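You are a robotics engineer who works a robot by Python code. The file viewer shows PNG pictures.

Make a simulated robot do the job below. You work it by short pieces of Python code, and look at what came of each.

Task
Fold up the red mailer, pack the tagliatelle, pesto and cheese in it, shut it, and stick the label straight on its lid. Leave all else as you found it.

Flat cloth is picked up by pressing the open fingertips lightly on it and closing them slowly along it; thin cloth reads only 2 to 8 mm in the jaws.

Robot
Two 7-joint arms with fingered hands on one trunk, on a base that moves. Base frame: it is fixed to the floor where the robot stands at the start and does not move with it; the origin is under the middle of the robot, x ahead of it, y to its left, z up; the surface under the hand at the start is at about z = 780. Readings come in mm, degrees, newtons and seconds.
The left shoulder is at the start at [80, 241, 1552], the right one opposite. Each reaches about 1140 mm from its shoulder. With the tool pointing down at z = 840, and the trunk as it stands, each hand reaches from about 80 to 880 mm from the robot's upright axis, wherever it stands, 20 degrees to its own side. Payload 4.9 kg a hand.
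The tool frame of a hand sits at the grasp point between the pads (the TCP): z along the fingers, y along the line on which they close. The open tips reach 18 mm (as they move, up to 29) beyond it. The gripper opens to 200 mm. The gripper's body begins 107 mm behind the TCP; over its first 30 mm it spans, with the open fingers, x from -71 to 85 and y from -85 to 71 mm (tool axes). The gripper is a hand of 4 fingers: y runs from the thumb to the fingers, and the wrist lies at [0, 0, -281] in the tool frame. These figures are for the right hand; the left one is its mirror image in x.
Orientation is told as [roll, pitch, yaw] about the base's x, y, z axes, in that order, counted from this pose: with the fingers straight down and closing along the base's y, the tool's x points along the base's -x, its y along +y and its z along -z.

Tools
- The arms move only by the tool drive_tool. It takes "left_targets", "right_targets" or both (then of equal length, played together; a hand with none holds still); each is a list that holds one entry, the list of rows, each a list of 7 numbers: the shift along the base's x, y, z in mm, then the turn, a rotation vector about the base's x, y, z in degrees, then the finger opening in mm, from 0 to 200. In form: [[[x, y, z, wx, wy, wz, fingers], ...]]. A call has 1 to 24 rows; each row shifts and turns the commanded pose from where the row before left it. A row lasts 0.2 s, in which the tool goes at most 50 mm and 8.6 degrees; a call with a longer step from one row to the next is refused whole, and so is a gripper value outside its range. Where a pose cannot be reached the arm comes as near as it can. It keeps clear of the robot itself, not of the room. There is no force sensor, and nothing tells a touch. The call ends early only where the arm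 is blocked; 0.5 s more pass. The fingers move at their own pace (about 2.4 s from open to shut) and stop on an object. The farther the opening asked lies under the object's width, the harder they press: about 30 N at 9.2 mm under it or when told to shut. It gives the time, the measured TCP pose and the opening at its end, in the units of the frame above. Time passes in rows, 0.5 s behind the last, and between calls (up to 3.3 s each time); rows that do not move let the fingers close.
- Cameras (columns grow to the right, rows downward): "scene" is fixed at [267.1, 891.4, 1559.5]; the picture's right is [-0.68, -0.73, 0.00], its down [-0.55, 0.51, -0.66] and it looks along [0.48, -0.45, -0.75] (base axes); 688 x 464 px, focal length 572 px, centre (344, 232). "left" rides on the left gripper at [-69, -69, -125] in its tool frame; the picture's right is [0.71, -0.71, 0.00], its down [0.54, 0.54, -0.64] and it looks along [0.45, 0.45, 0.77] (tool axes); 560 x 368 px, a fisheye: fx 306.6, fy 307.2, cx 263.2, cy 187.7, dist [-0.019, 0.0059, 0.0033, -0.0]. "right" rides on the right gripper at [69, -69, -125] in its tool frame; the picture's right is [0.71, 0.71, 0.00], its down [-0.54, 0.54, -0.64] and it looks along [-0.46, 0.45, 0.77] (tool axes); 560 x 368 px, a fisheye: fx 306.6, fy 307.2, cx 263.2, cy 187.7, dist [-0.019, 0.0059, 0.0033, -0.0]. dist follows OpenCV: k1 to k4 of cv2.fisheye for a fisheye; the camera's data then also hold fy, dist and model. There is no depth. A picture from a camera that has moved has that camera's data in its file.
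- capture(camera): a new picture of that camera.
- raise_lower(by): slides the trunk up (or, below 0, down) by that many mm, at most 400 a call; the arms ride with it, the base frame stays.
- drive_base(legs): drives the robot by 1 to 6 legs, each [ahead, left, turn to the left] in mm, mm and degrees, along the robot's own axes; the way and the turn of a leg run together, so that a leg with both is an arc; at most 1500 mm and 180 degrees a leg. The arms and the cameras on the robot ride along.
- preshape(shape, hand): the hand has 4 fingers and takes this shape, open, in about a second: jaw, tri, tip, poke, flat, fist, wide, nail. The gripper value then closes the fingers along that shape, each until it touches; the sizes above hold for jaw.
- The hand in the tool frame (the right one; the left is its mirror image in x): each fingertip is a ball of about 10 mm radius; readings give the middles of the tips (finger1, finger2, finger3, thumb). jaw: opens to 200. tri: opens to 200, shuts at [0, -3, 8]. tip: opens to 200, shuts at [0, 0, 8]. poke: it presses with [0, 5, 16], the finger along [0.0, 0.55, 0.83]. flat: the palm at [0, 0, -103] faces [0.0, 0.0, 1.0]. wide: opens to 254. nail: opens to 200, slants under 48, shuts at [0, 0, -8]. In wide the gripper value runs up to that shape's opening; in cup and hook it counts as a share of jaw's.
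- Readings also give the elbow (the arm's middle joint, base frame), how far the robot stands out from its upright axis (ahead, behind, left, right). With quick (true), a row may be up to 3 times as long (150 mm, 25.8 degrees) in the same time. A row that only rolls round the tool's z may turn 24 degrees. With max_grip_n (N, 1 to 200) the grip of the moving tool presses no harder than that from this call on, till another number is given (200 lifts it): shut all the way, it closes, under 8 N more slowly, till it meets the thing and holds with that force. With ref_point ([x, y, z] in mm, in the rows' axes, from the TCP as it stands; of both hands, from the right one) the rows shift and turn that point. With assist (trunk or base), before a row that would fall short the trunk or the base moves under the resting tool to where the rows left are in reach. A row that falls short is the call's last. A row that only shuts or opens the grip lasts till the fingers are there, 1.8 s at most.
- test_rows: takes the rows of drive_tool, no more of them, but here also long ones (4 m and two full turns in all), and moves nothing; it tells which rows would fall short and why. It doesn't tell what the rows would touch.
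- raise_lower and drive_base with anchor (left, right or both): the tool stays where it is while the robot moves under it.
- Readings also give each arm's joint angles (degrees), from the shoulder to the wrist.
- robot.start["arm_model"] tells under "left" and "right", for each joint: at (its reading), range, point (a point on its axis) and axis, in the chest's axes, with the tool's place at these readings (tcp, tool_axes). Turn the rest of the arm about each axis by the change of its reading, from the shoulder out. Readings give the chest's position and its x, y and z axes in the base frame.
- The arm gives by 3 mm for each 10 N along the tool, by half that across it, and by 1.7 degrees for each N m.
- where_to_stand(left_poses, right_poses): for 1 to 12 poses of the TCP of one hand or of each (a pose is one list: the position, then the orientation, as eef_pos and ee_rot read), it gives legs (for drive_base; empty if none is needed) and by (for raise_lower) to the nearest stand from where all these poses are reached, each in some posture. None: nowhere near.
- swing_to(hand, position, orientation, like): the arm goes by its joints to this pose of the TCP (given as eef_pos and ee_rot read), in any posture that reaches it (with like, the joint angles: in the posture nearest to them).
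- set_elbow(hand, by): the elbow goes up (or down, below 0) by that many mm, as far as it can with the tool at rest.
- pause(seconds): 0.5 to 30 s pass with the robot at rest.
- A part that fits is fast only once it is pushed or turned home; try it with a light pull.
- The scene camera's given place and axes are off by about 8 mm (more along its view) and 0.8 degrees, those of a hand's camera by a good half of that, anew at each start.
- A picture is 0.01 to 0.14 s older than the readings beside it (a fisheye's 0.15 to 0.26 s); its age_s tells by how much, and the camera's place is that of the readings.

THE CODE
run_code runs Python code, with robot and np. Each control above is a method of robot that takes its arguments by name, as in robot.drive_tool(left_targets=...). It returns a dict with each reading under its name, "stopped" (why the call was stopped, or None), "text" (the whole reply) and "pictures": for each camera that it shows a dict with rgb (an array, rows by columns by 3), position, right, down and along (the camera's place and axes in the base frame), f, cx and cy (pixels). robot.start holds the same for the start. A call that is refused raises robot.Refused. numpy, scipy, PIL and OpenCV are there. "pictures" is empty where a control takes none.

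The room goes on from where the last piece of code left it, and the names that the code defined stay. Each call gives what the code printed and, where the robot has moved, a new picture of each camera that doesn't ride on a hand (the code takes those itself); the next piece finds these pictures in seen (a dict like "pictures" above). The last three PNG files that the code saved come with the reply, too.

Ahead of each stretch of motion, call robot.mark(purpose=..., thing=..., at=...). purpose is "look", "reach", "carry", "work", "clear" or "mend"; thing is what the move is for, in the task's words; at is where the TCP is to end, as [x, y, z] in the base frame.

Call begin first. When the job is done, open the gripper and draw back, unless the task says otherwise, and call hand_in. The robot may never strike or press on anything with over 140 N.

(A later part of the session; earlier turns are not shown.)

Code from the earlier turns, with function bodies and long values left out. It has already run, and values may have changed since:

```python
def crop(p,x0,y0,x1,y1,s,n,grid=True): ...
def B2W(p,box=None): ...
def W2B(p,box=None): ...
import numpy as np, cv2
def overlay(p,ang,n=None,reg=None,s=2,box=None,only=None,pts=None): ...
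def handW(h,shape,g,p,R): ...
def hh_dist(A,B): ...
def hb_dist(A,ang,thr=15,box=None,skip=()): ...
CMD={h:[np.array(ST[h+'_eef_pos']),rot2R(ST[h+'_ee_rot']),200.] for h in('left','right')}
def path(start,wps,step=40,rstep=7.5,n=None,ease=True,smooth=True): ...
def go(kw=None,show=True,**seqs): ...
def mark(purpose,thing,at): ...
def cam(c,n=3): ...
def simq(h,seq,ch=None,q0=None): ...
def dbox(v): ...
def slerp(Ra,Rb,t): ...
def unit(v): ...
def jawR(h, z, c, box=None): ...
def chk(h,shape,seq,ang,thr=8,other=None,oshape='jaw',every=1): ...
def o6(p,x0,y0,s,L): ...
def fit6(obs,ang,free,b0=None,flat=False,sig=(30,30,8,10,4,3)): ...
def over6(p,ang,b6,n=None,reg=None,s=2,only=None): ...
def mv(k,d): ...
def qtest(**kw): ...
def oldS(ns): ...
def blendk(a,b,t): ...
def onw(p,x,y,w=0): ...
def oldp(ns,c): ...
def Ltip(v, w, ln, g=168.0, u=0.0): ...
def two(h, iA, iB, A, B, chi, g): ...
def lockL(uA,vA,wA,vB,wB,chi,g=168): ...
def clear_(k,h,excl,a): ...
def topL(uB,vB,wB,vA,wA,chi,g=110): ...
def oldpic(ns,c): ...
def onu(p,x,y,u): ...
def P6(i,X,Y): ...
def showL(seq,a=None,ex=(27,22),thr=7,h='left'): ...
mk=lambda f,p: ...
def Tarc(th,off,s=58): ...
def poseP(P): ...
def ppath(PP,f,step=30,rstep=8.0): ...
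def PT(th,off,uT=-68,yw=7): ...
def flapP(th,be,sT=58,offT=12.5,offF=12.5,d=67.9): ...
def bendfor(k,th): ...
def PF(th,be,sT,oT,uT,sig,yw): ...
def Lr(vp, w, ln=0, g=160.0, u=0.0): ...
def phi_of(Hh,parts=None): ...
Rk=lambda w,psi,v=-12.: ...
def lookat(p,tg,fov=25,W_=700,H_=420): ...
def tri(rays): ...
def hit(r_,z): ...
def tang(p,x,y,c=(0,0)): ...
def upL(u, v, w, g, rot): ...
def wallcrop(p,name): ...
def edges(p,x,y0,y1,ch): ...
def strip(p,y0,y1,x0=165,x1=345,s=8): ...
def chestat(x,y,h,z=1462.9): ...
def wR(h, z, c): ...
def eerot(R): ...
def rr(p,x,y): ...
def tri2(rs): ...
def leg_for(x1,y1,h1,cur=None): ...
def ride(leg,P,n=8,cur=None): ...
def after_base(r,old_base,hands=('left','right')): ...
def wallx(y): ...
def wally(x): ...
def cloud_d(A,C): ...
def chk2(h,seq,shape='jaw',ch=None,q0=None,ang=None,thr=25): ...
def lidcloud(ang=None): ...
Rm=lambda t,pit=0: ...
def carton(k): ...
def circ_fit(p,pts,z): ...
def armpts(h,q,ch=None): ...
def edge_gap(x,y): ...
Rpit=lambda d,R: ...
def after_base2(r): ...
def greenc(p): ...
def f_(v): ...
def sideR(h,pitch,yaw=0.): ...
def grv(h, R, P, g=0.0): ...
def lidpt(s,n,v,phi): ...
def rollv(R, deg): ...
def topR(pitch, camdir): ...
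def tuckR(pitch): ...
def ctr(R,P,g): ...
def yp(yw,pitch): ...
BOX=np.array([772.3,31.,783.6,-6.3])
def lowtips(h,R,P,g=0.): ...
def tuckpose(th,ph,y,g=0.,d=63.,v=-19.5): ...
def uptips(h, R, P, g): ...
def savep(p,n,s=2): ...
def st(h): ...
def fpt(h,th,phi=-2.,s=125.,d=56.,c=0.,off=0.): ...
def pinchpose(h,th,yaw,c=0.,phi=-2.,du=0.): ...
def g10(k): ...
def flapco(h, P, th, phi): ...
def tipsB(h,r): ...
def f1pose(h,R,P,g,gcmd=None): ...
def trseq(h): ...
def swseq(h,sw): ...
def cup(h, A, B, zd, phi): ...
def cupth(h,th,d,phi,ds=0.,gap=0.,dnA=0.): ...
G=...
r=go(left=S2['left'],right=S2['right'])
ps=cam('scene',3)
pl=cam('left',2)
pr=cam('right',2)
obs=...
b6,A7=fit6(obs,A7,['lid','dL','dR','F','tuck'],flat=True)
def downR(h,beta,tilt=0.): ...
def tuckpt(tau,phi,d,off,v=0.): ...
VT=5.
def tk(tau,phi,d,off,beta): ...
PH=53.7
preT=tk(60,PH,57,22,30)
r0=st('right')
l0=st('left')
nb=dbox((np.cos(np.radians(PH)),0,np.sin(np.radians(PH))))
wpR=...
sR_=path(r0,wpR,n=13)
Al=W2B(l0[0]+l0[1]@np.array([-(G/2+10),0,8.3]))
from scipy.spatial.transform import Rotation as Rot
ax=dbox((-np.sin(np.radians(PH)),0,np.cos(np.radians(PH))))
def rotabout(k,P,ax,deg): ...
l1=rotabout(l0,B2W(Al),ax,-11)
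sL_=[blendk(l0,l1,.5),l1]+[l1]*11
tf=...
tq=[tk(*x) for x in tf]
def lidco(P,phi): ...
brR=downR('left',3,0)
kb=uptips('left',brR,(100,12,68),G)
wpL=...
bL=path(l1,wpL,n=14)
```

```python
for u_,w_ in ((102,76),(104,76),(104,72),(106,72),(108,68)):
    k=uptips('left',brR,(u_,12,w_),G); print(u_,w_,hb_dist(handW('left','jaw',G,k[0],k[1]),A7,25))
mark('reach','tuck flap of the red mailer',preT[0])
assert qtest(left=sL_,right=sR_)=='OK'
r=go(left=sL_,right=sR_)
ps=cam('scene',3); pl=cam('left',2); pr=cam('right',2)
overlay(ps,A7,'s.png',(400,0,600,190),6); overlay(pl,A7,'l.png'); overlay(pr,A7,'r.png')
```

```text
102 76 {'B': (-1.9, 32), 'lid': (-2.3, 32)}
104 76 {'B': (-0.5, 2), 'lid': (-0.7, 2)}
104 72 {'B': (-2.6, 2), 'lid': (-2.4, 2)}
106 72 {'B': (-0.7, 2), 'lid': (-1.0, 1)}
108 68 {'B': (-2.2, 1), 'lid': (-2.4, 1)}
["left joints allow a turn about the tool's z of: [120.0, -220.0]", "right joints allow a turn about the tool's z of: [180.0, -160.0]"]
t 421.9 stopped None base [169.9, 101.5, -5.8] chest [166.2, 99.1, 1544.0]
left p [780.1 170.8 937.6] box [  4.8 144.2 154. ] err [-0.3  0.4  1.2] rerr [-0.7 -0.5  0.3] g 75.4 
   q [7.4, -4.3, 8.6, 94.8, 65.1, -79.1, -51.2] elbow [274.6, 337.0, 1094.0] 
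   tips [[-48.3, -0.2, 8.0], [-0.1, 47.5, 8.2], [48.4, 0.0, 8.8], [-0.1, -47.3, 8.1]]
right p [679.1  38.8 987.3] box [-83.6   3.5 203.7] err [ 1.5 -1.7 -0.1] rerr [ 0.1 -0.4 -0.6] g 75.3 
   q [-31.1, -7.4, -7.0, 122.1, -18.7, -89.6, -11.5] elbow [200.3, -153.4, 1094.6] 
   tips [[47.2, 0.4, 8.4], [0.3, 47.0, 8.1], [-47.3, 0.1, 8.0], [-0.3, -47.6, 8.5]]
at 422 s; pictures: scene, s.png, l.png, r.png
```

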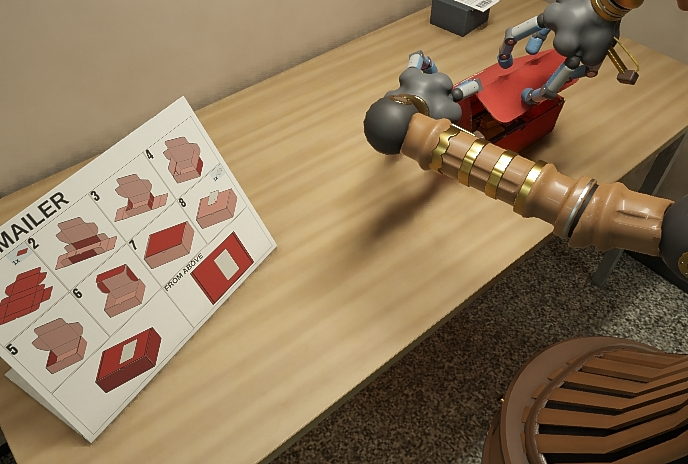

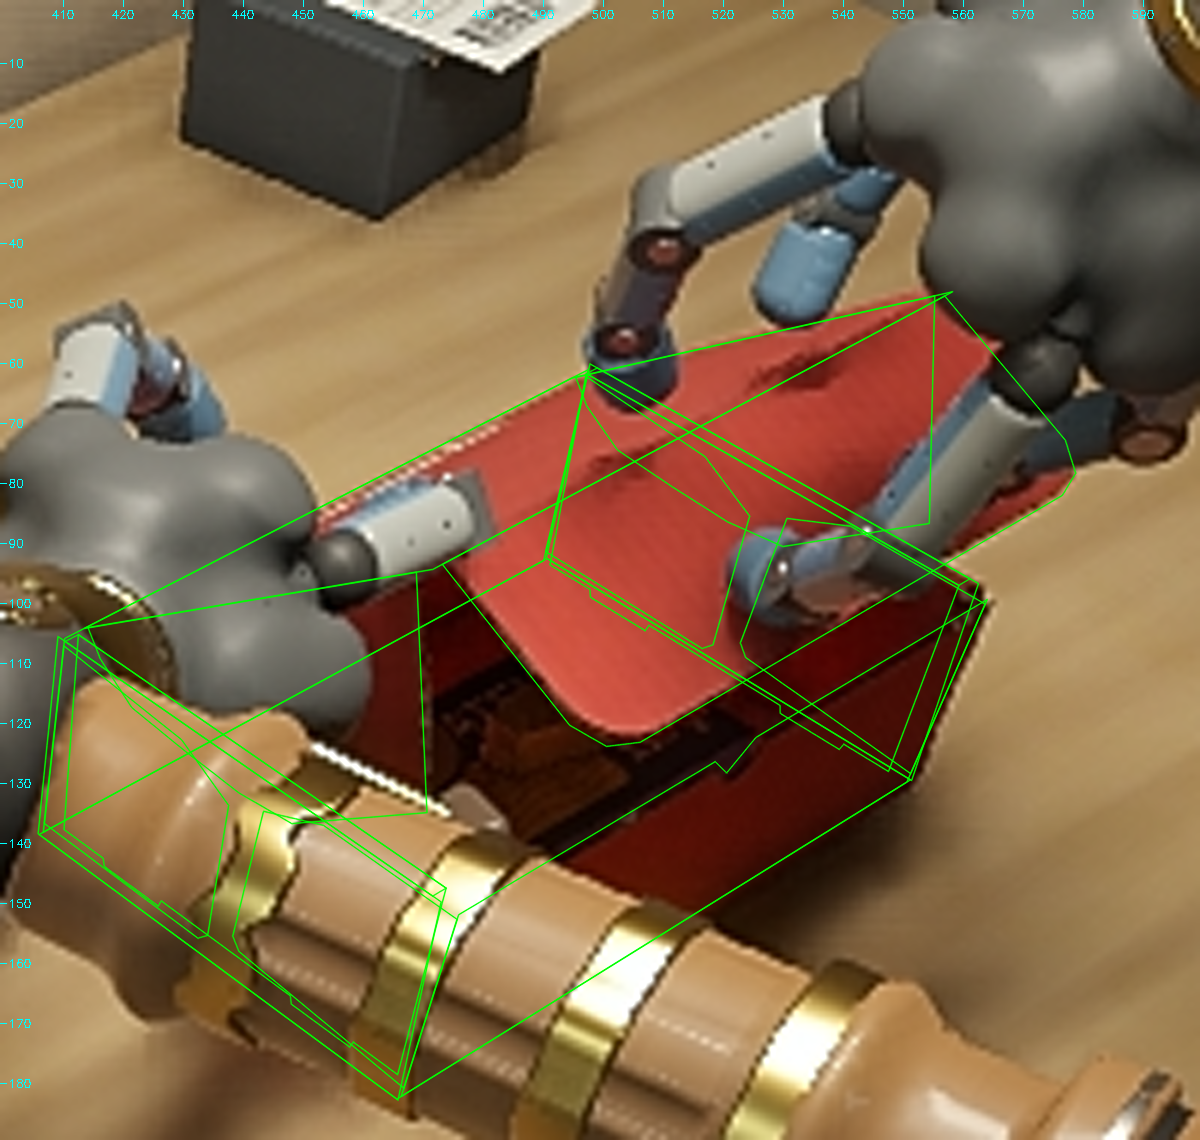

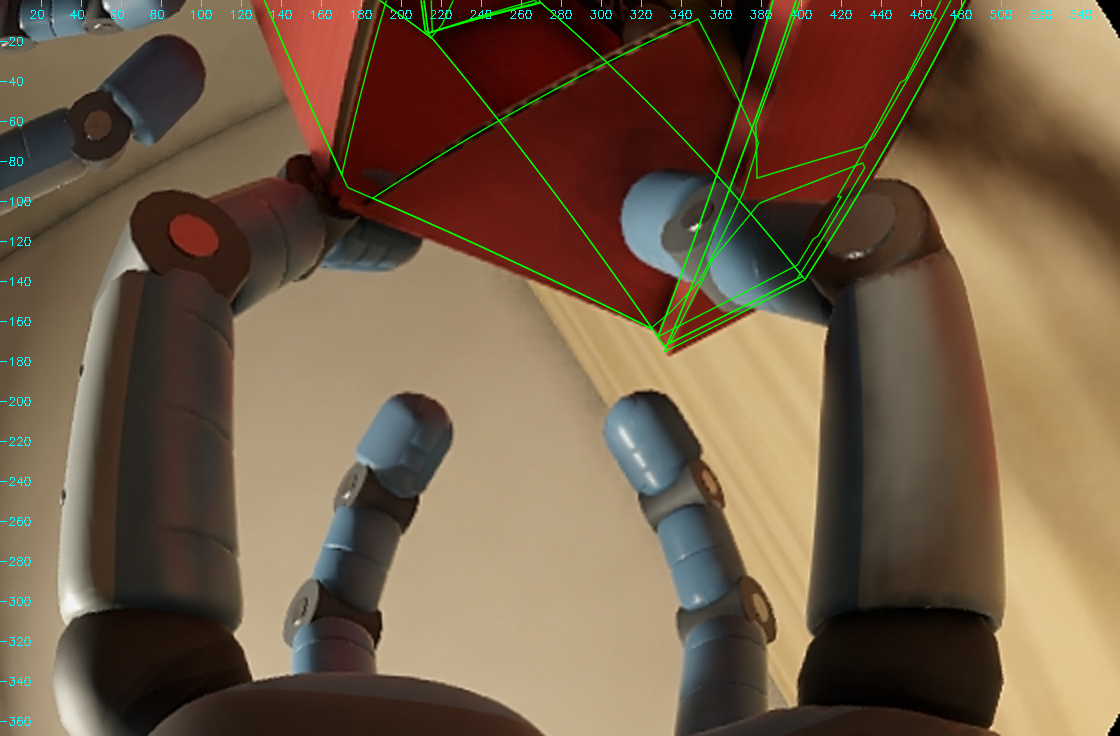

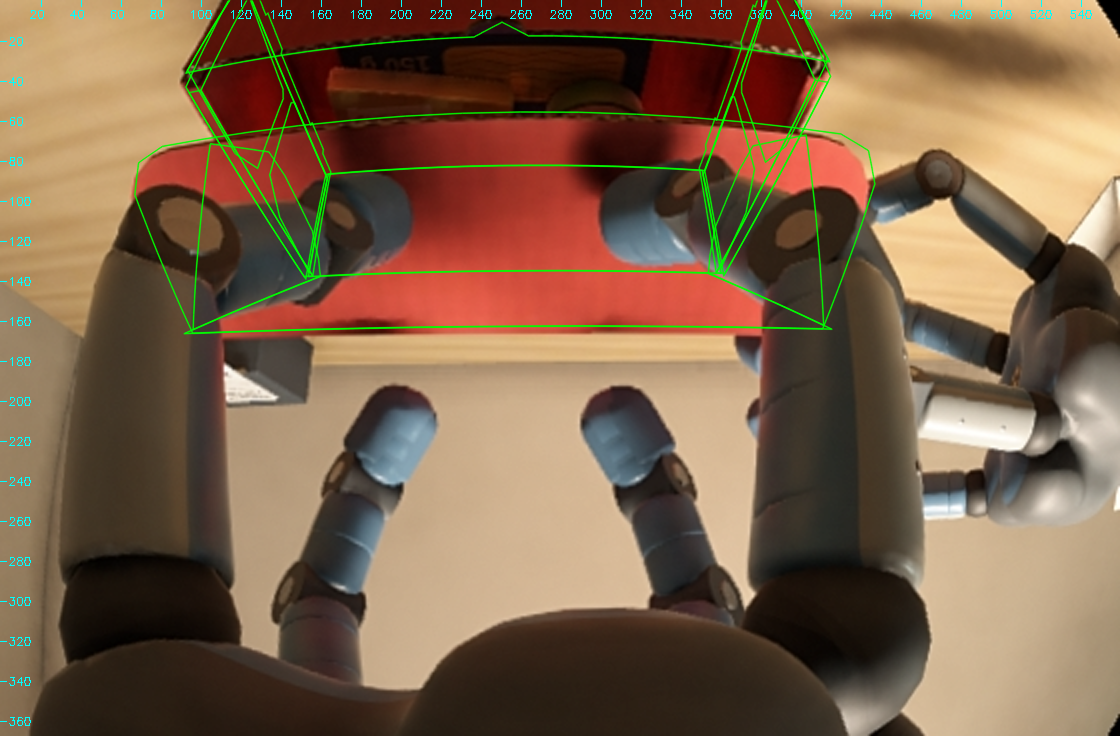

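```python
kb=uptips('left',brR,(103.5,10,73),G); l1=st('left')
wpL=[[l1[0]+dbox((0,6,0))+12*nb,l1[1],G],[B2W((60,135,170)),slerp(l1[1],brR,.35),G],[B2W((130,85,138)),slerp(l1[1],brR,.8),G],[kb[0]+dbox((10,5,12)),brR,G],kb]
bL=path(l1,wpL,n=13)
chk('left','jaw',bL[-5:],A7,thr=25,other=[preT])
mark('reach','back wall of the red mailer',kb[0])
assert qtest(left=bL)=='OK'
r=go(left=bL)
ps=cam('scene',3); pl=cam('left',2); pr=cam('right',2)
overlay(ps,A7,'s.png',(400,0,600,190),6); overlay(pl,A7,'l.png'); overlay(pr,A7,'r.png')
```

```text
0 [127.  91. 141.] 76 {'lid': (23.3, 37), 'dL': (24.6, 37)} tab 114 37 (58.4, 51, 11)
1 [135.  69. 130.] 76 {'B': (22.7, 37), 'lid': (21.7, 37)} tab 106 37 (50.3, 51, 11)
2 [143.  36. 113.] 76 {'B': (17.4, 37), 'lid': (17.3, 37)} tab 92 37 (52.0, 51, 11)
3 [146.  14.  93.] 76 {'B': (10.7, 32), 'lid': (10.5, 32)} tab 75 7 (63.4, 51, 17)
4 [137.  10.  83.] 76 {'B': (-2.6, 32), 'lid': (-2.5, 2)} tab 66 7 (54.7, 51, 17)
["left joints allow a turn about the tool's z of: [170.0, -70.0]"]
t 425.0 stopped None base [169.9, 101.5, -5.8] chest [168.0, 97.3, 1544.0]
left p [898.1  24.3 867.5] box [135.8   9.3  83.9] err [-1.1 -0.6  0.8] rerr [-0.4 -0.2  0. ] g 74.7 
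   q [-13.6, 31.5, -11.6, 60.1, 5.0, -87.8, -20.3] elbow [519.4, 230.1, 1183.7] 
   tips [[-47.0, 1.5, 8.1], [-0.1, 47.5, 8.2], [48.4, 0.0, 8.8], [-0.1, -47.3, 8.1]]
right p [677.5  37.7 988.1] box [-85.1   2.2 204.5] err [-0.1 -2.8  0.7] rerr [ 0.2 -0.4 -0.5] g 74.7 
   q [-31.1, -7.5, -7.0, 122.3, -18.8, -89.7, -11.4] elbow [200.0, -152.6, 1095.3] 
   tips [[47.5, -0.1, 7.3], [0.3, 47.0, 8.1], [-47.3, 0.1, 8.0], [-0.7, -47.3, 8.3]]
at 425 s; pictures: scene, s.png, l.png, r.png
```

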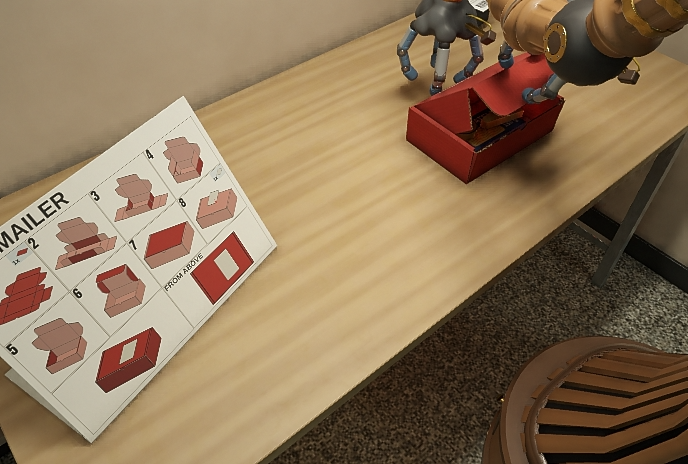

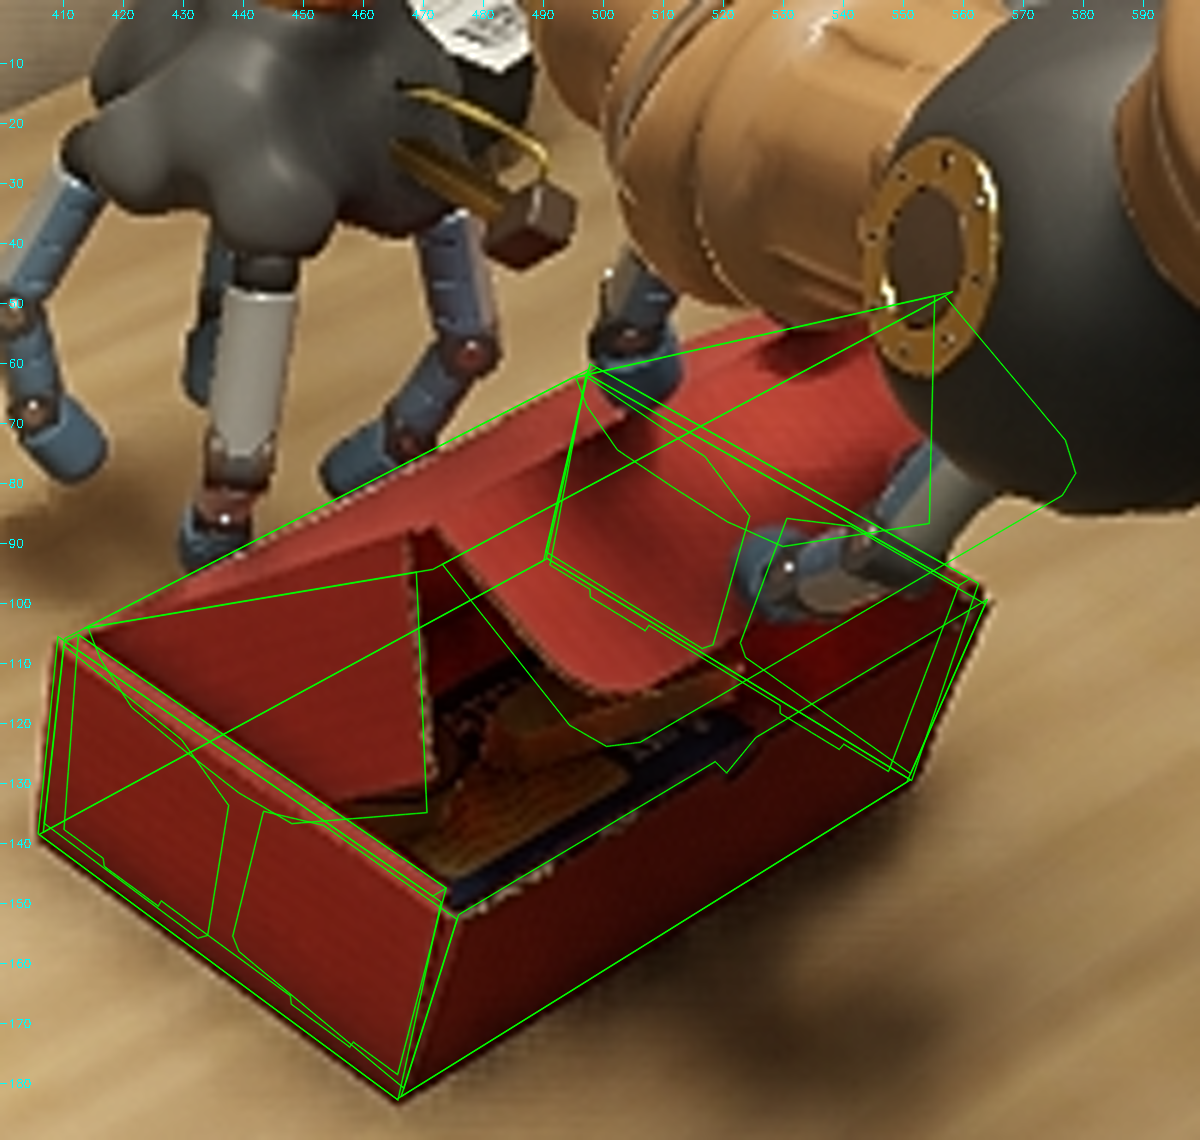

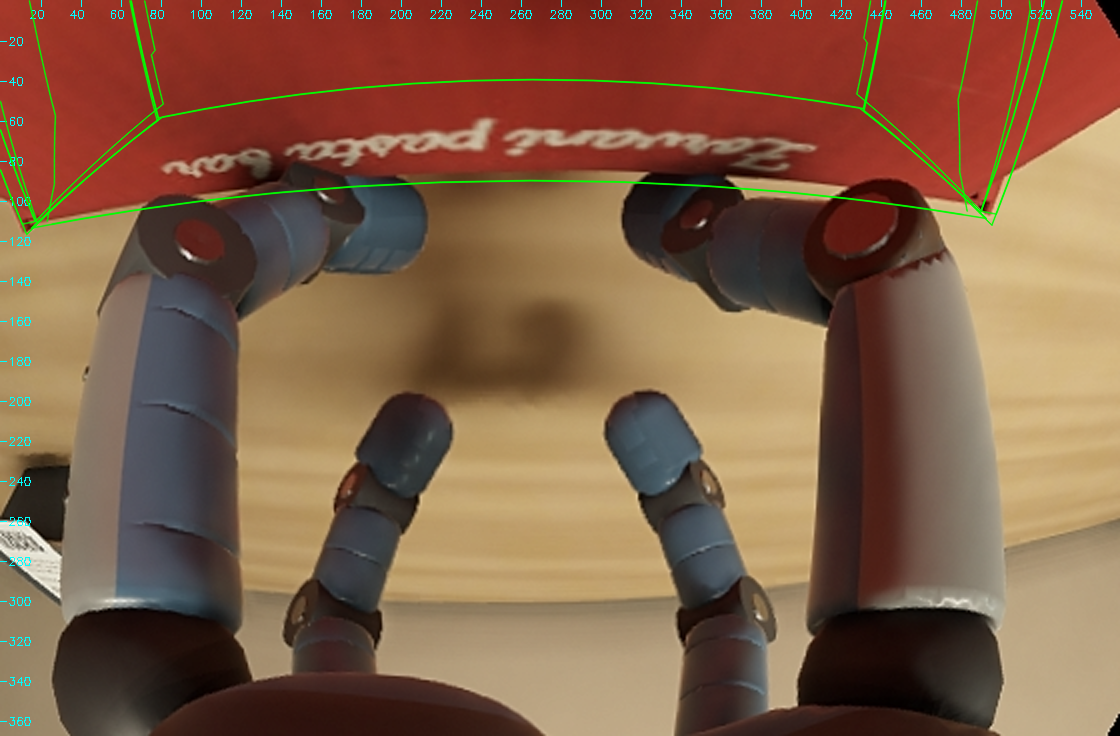

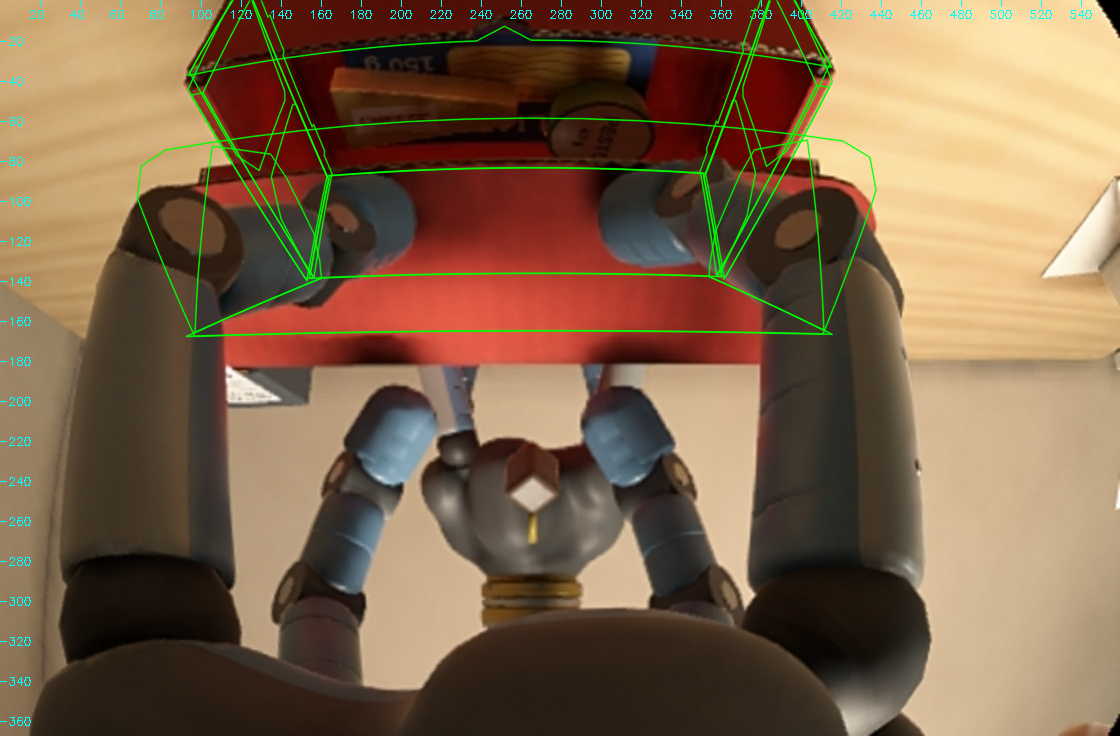

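```python
l1=st('left'); l2=mv(l1,(-3.5,0,0)) if False else [l1[0]+dbox((-3.5,0,0)),l1[1],l1[2]]
fq=tq[:8]; lq=[blendk(l1,l2,.5)]+[l2]*7
mark('work','tuck flap of the red mailer',fq[-1][0])
assert qtest(left=lq,right=fq)=='OK'
r=go(left=lq,right=fq)
ps=cam('scene',3); pl=cam('left',2); pr=cam('right',2)
A8=dict(A7,tuck=100,lid=53.7)
overlay(ps,A8,'s.png',(400,0,600,190),6); overlay(pl,A8,'l.png'); overlay(pr,A8,'r.png')
```

```text
["left joints allow a turn about the tool's z of: [170.0, -160.0]", "right joints allow a turn about the tool's z of: [100.0, -160.0]"]
t 427.0 stopped None base [169.9, 101.5, -5.8] chest [168.2, 96.9, 1544.0]
left p [897.   24.8 869.4] box [134.7   9.7  85.8] err [ 1.3 -0.5  2.7] rerr [-0.6 -0.1  0.2] g 74.7 
   q [-13.5, 31.2, -11.4, 60.8, 5.1, -88.1, -20.3] elbow [516.4, 231.6, 1180.8] 
   tips [[-46.4, 0.1, 8.0], [-0.1, 47.5, 8.2], [48.4, 0.0, 8.8], [-0.1, -47.3, 8.1]]
right p [705.8  36.7 950.1] box [-56.8   3.9 166.5] err [-0.1 -1.1 -0.5] rerr [ 0.5 -0.4 -0.2] g 75.0 
   q [-30.8, -8.5, -6.5, 116.2, -21.2, -78.4, -9.6] elbow [191.4, -155.9, 1096.2] 
   tips [[46.6, -1.0, 8.8], [0.3, 47.0, 8.1], [-48.2, 0.5, 8.1], [-0.7, -47.3, 8.3]]
at 427 s; pictures: scene, s.png, l.png, r.png
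```

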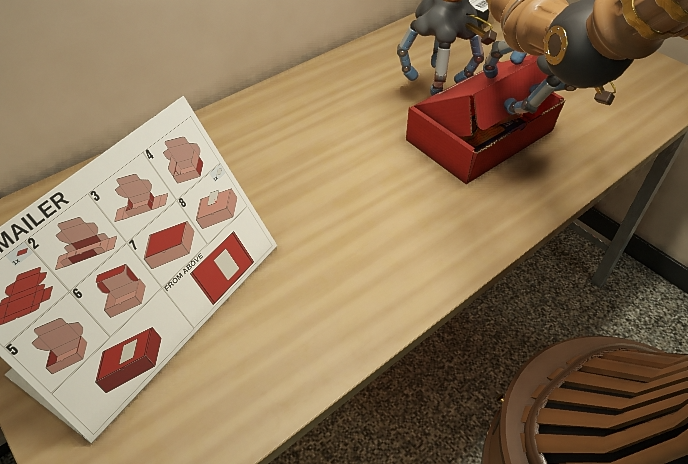

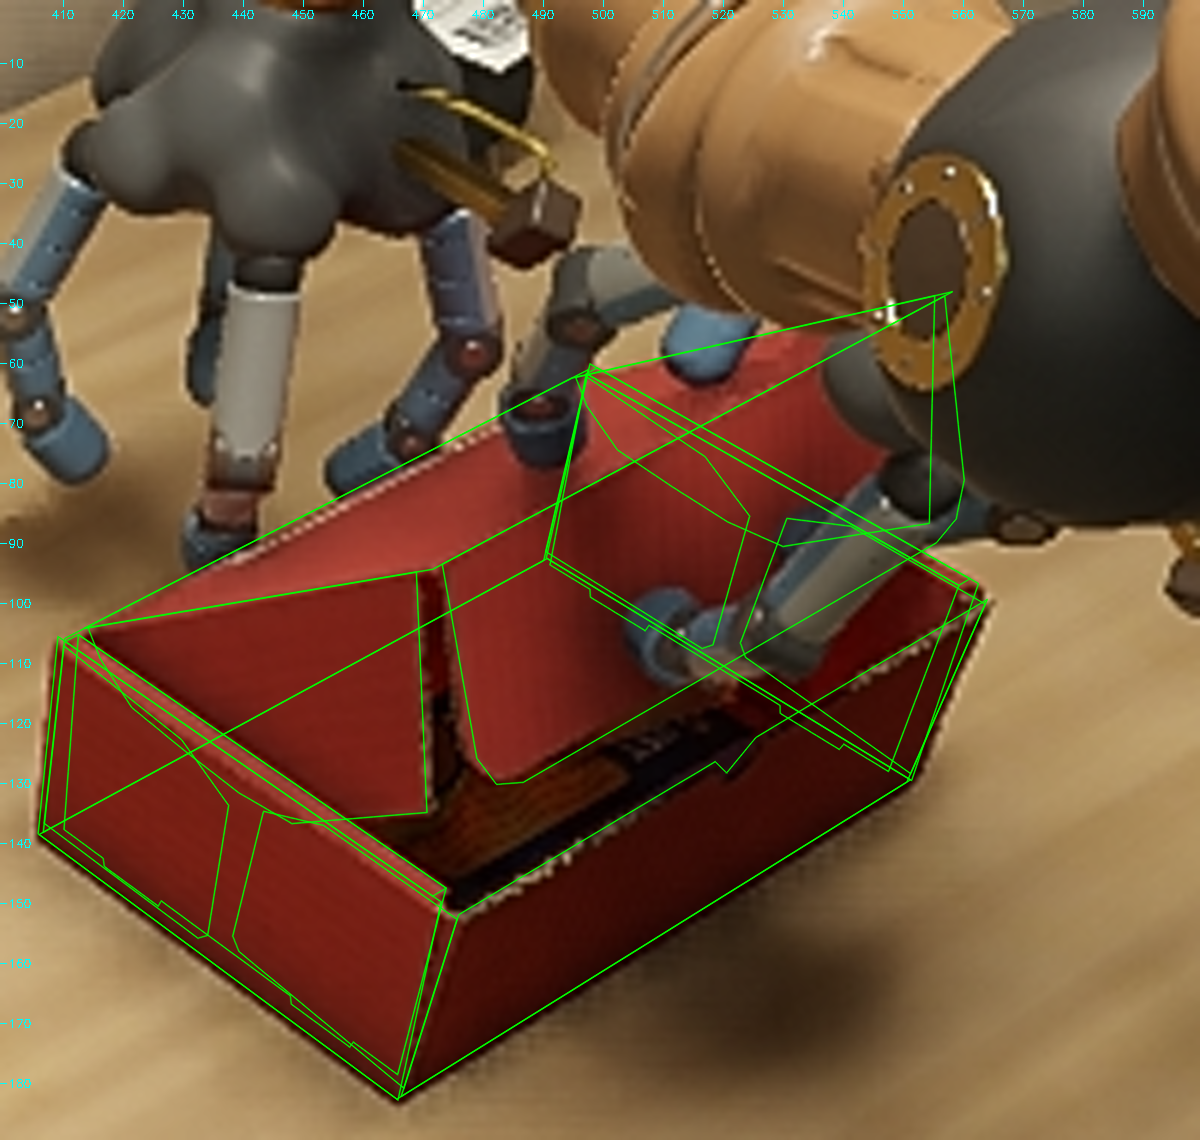

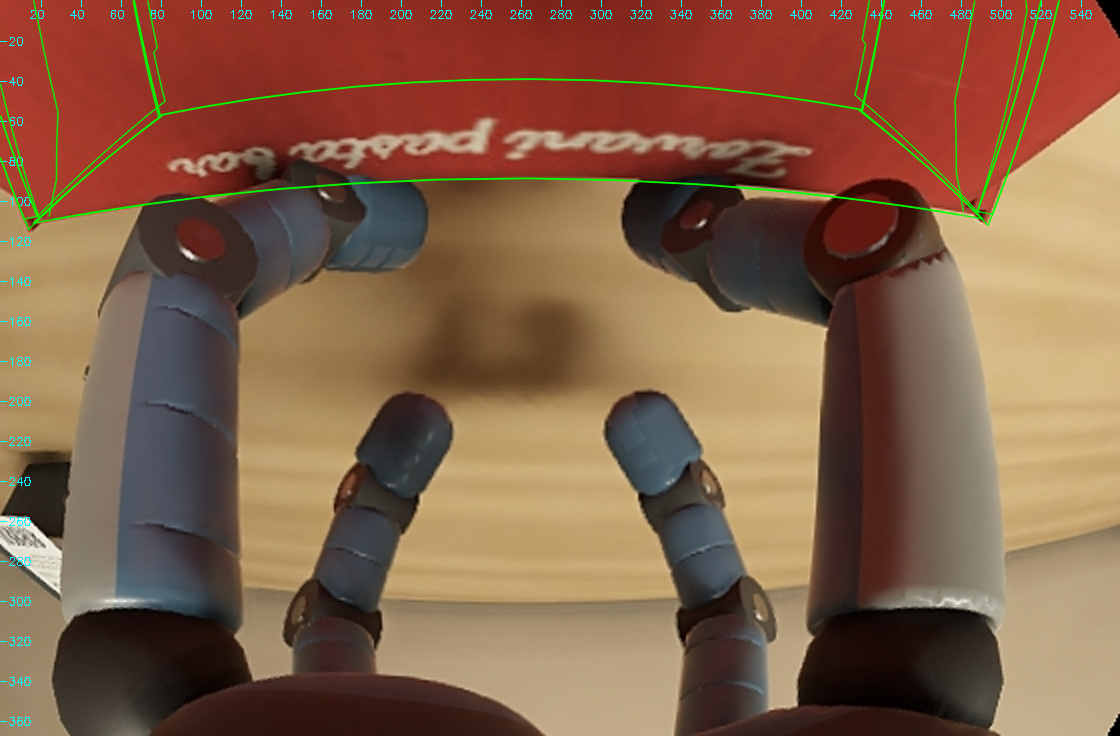

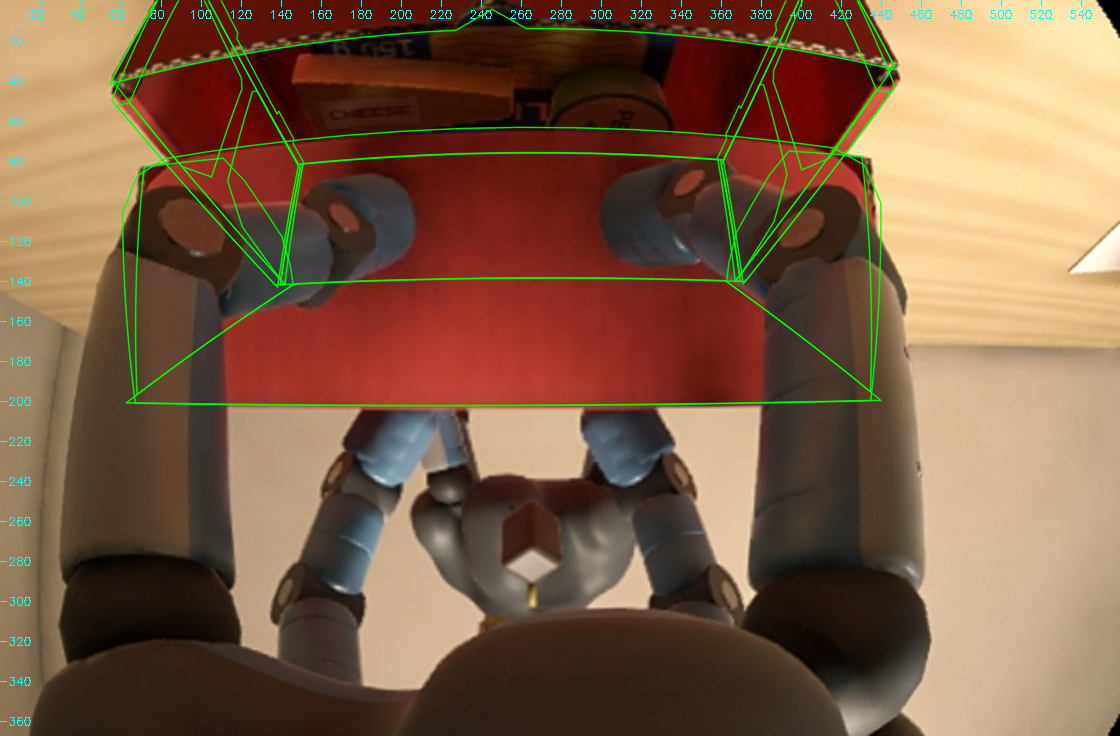

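```python
tf2=[(103,57,50.3,10.5,38.8),(103.5,61,50.2,10.5,43),(103.5,65,50.2,10.5,47),(103,68,50.2,10.5,49.8),(103,69.3,50.2,10.5,51)]
tq2=[tk(*x) for x in tf2]
chk('right','jaw',tq2,lambda i:dict(A8,lid=tf2[i][1],tuck=102),thr=15)
mark('work','lid of the red mailer',tq2[-1][0])
assert qtest(right=tq2)=='OK'
r=go(right=tq2)
ps=cam('scene',3); pl=cam('left',2); pr=cam('right',2)
A8=dict(A7,tuck=102,lid=68.5)
overlay(ps,A8,'s.png',(400,0,600,190),6); crop(ps,400,0,600,190,6,'s2.png'); overlay(pr,A8,'r.png')
```

```text
0 [-61.   5. 159.] 76 {'lid': (2.4, 27), 'tuck': (-3.0, 7)} tab 123 7 
1 [-65.   5. 148.] 76 {'lid': (2.5, 17), 'tuck': (-3.5, 37)} tab 111 7 
2 [-70.   5. 137.] 76 {'lid': (2.5, 17), 'tuck': (-3.5, 37)} tab 99 7 
3 [-72.   5. 129.] 76 {'F': (6.1, 7), 'lid': (2.4, 27), 'tuck': (-3.1, 37)} tab 90 7 
4 [-73.   5. 126.] 76 {'F': (2.3, 37), 'lid': (2.3, 27), 'tuck': (-3.1, 7)} tab 86 7 
["right joints allow a turn about the tool's z of: [170.0, -190.0]"]
t 428.5 stopped None base [169.9, 101.5, -5.9] chest [167.3, 96.7, 1542.1]
left p [897.1  24.6 869. ] box [134.8   9.5  85.4] err [ 1.4 -0.7  2.3] rerr [-0.6 -0.2  0.2] g 75.4 
   q [-13.6, 31.2, -11.5, 60.7, 5.0, -88.0, -20.2] elbow [518.4, 230.9, 1182.7] 
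   tips [[-47.8, 0.5, 8.1], [-0.1, 47.5, 8.2], [48.4, 0.0, 8.8], [-0.1, -47.3, 8.1]]
right p [689.4  38.2 909.9] box [-73.3   3.8 126.3] err [ 0.1 -1.2  0.7] rerr [ 0.4 -0.1 -0.1] g 75.4 
   q [-32.9, -16.8, -9.7, 110.0, -40.6, -56.6, 7.2] elbow [132.5, -183.3, 1103.9] 
   tips [[47.7, -0.3, 8.0], [-1.3, 47.4, 8.4], [-48.2, 0.5, 8.1], [-0.1, -47.8, 7.9]]
at 428 s; pictures: scene, s.png, s2.png, r.png
```

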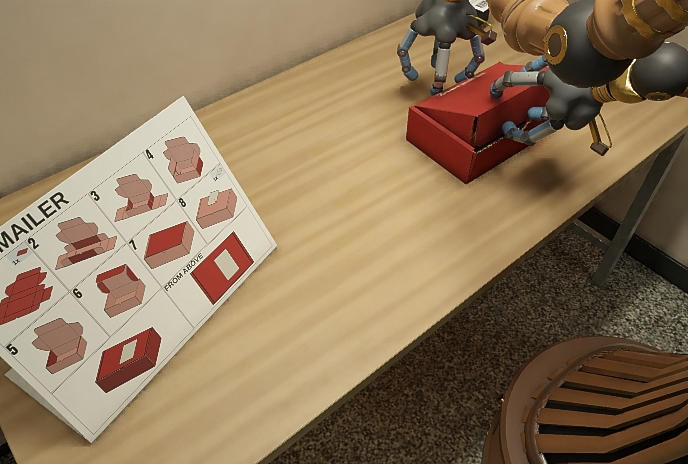

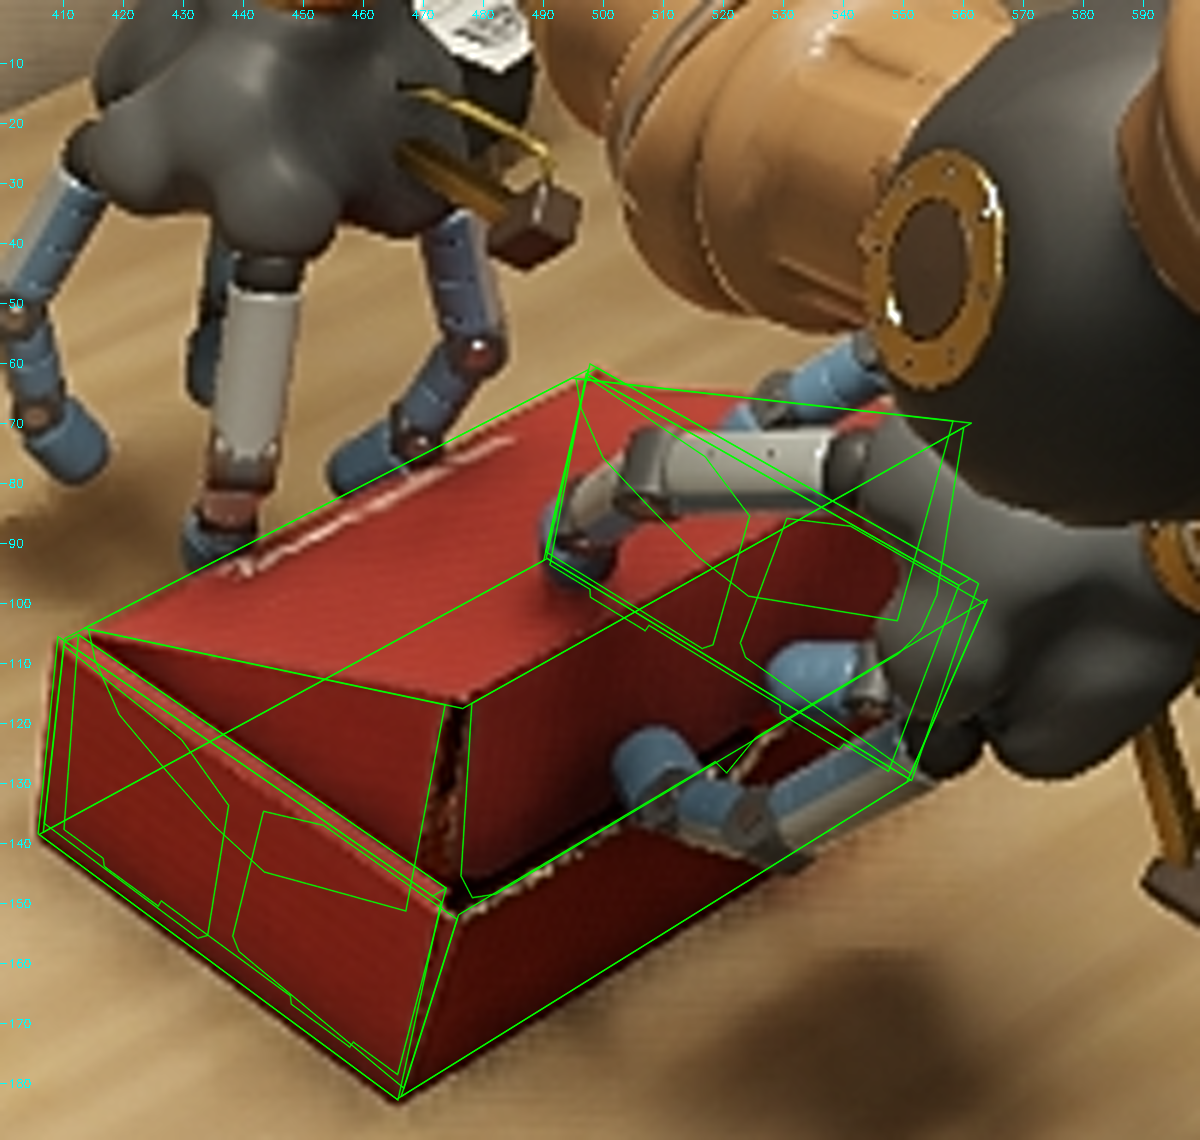

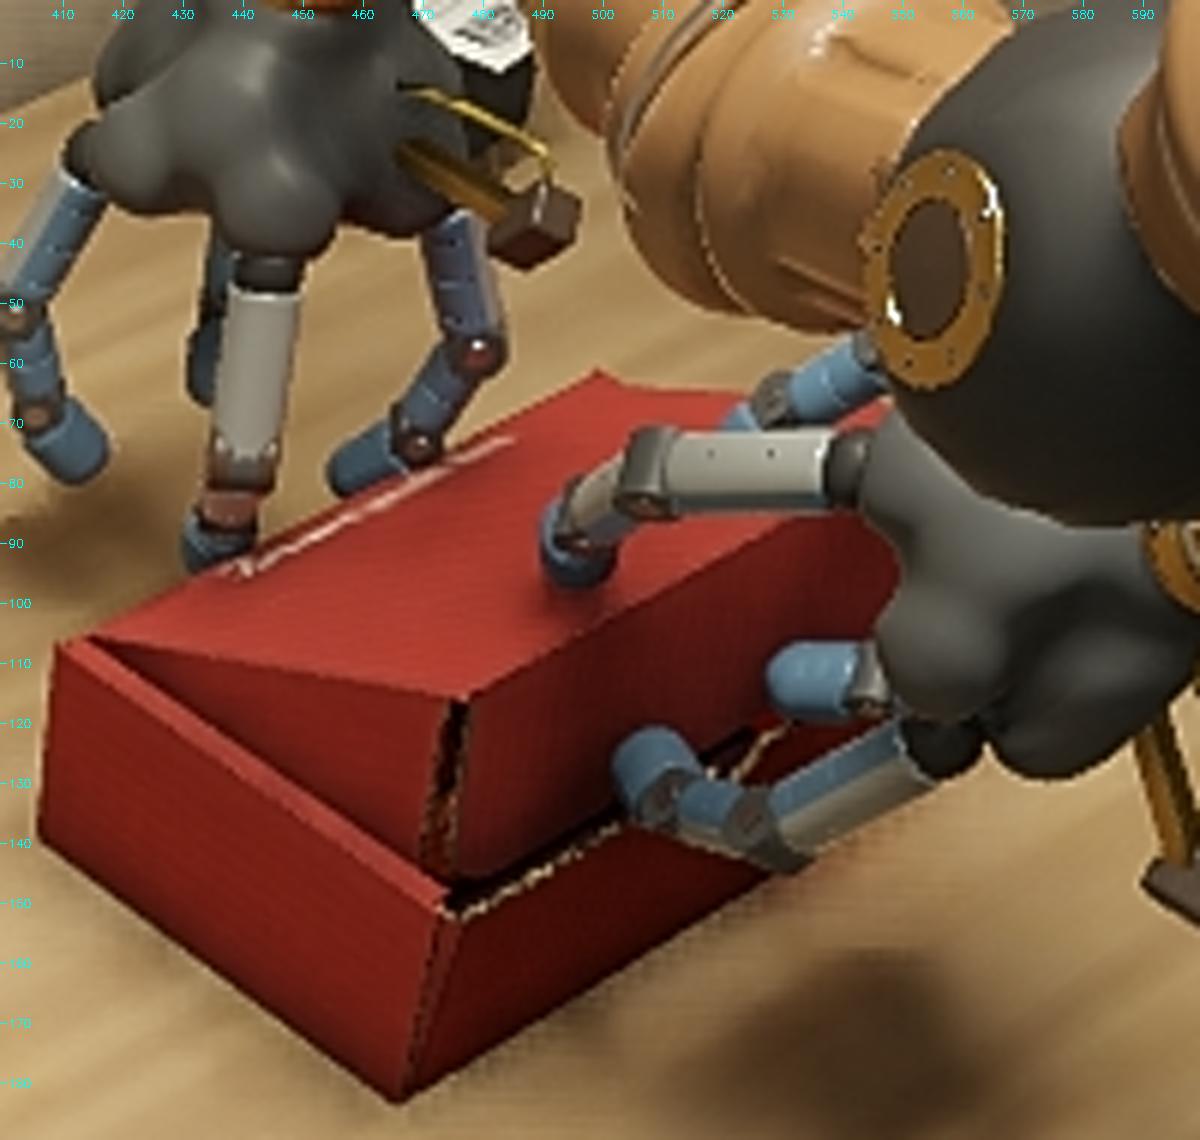

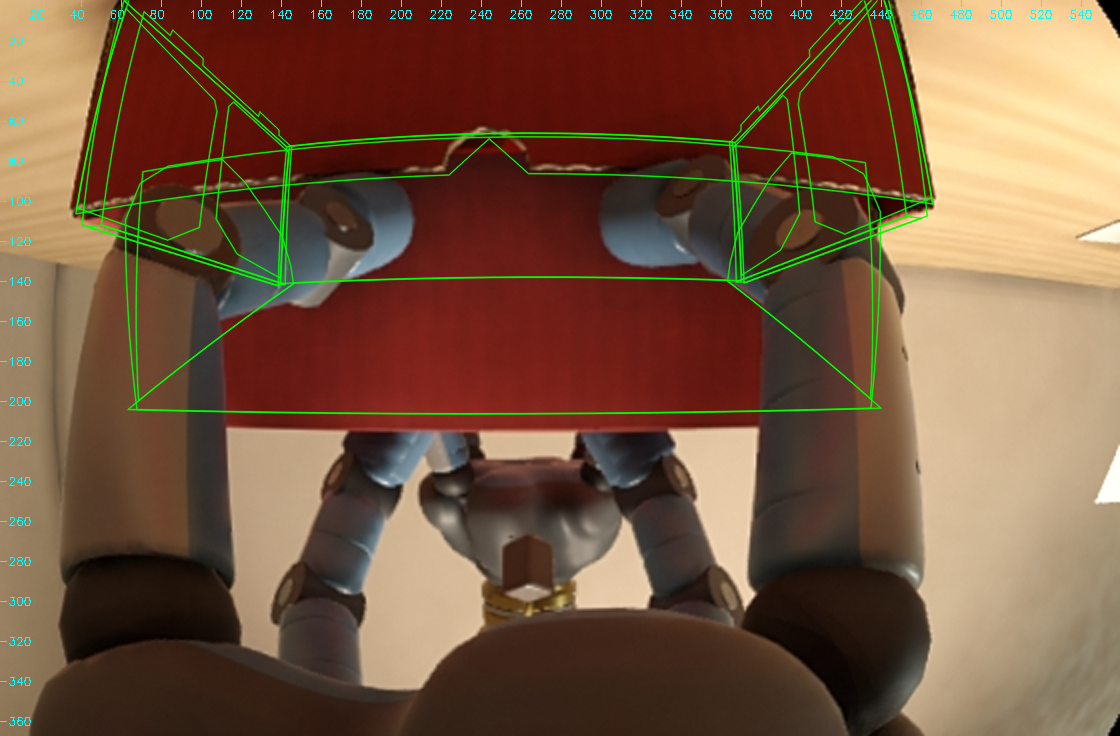

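```python
def lidpress(phi,beta,off,s=146.,v=VT):
    R=downR('right',beta); r_=G/2+10
    return [B2W(lidpt(s,-off,v,phi))-R@np.array([-r_/2,r_/2,8.3]),R,G]
print(lidco(W2B(CMD['right'][0]+CMD['right'][1]@np.array([-24,24,8.3])),67.3))
lp=[(69.3,46.5,7.8,146),(72,39.5,8.2,145.5),(75.5,33,9,145),(79.5,28.5,9.7,144.5),(83.5,26,10.3,144),(87,25,10.8,144),(90,25,11,144),(91.7,25,11,144)]
lq=[lidpress(*x) for x in lp]
chk('right','jaw',lq,lambda i:dict(A8,lid=lp[i][0],tuck=96),thr=15,other=[st('left')])
Qr=simq('right',lq); ql=np.array(r['left_joint angles'],float)
AL=armpts('left',simq('left',[st('left')])[0],None)
for k,q in zip(lq,Qr):
    X=np.vstack([handW('right','jaw',G,k[0],k[1])[:,:4],armpts('right',q,None)])
    print(round(float((np.linalg.norm(X[:,None,:3]-AL[None,:,:3],axis=2)-X[:,None,3]-AL[None,:,3]).min())),end=' ')
print(qtest(right=lq))
```

```text
[146.01  -8.02   5.  ]
0 [-77.   5. 123.] 76 {'F': (0.1, 7), 'lid': (-2.9, 27), 'tuck': (-2.6, 7)} tab 85 7 (71.6, 11, 51)
1 [-81.   5. 121.] 76 {'F': (3.0, 37), 'lid': (-2.5, 17), 'tuck': (6.4, 37)} tab 85 7 (73.7, 11, 51)
2 [-85.   5. 117.] 76 {'F': (7.1, 7), 'lid': (-1.7, 27), 'tuck': (14.2, 7)} tab 84 7 (75.2, 11, 51)
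3 [-88.   5. 110.] 76 {'F': (9.9, 7), 'lid': (-1.0, 27)} tab 79 7 (76.8, 10, 51)
4 [-90.   5. 102.] 76 {'F': (12.2, 37), 'lid': (-0.5, 27)} tab 72 7 (78.9, 10, 51)
5 [-91.   5.  95.] 76 {'F': (14.6, 37), 'lid': (-0.0, 17)} tab 65 7 (78.5, 50, 51)
6 [-92.   5.  87.] 76 {'lid': (0.2, 17)} tab 58 7 (79.2, 50, 51)
7 [-92.   5.  83.] 76 {'lid': (0.1, 27)} tab 54 7 (79.7, 50, 51)
69 53 41 34 30 29 31 32 OK
at 428 s; pictures: scene
```

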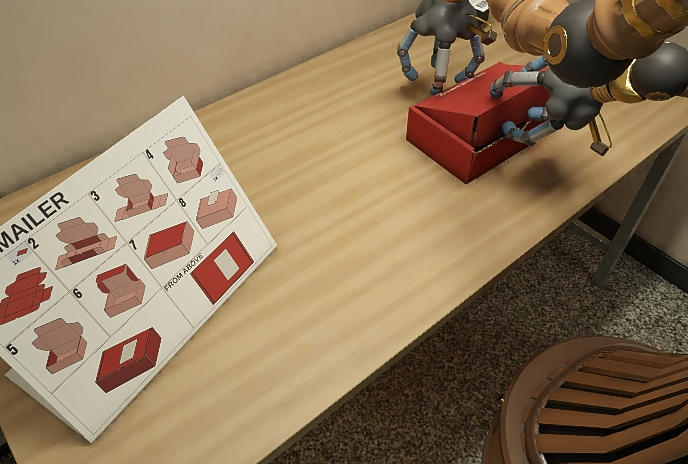

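```python
lp[0]=(69.1,45.3,8,146); lp[1]=(72,38.5,8.2,145.5)
lq=[lidpress(*x) for x in lp]
mark('work','lid of the red mailer',lq[-1][0])
assert qtest(right=lq)=='OK'
r=go(right=lq)
ps=cam('scene',3); pl=cam('left',2); pr=cam('right',2)
A9=dict(A7,tuck=92,lid=91)
overlay(ps,A9,'s.png',(400,0,600,190),6,only=['lid','F','oL','sL','sR']); savep(pl,'l.png'); overlay(pr,A9,'r.png',only=['lid','F','oL','sL','sR'])
```

```text
["right joints allow a turn about the tool's z of: [180.0, -170.0]"]
t 430.4 stopped None base [169.8, 101.5, -5.8] chest [167.7, 96.9, 1542.1]
left p [895.9  25.5 868.9] box [133.5  10.2  85.3] err [0.2 0.2 2.2] rerr [-0.6 -0.1  0.1] g 75.5 
   q [-13.6, 31.1, -11.5, 60.9, 5.1, -88.1, -20.3] elbow [517.7, 233.1, 1183.5] 
   tips [[-47.8, 0.5, 8.1], [-0.1, 47.5, 8.2], [48.4, 0.0, 8.8], [-0.1, -47.3, 8.1]]
right p [670.8  41.2 867.6] box [-92.1   5.1  84. ] err [0.4 0.1 1.1] rerr [ 0.2 -0.5 -0.5] g 76.1 
   q [-29.5, -8.8, -7.1, 108.2, -16.0, -78.4, -8.7] elbow [190.4, -152.3, 1095.5] 
   tips [[46.9, 0.7, 7.9], [0.7, 47.0, 8.1], [-45.8, -1.1, 7.4], [-0.1, -47.8, 7.9]]
at 430 s; pictures: scene, s.png, l.png, r.png
```

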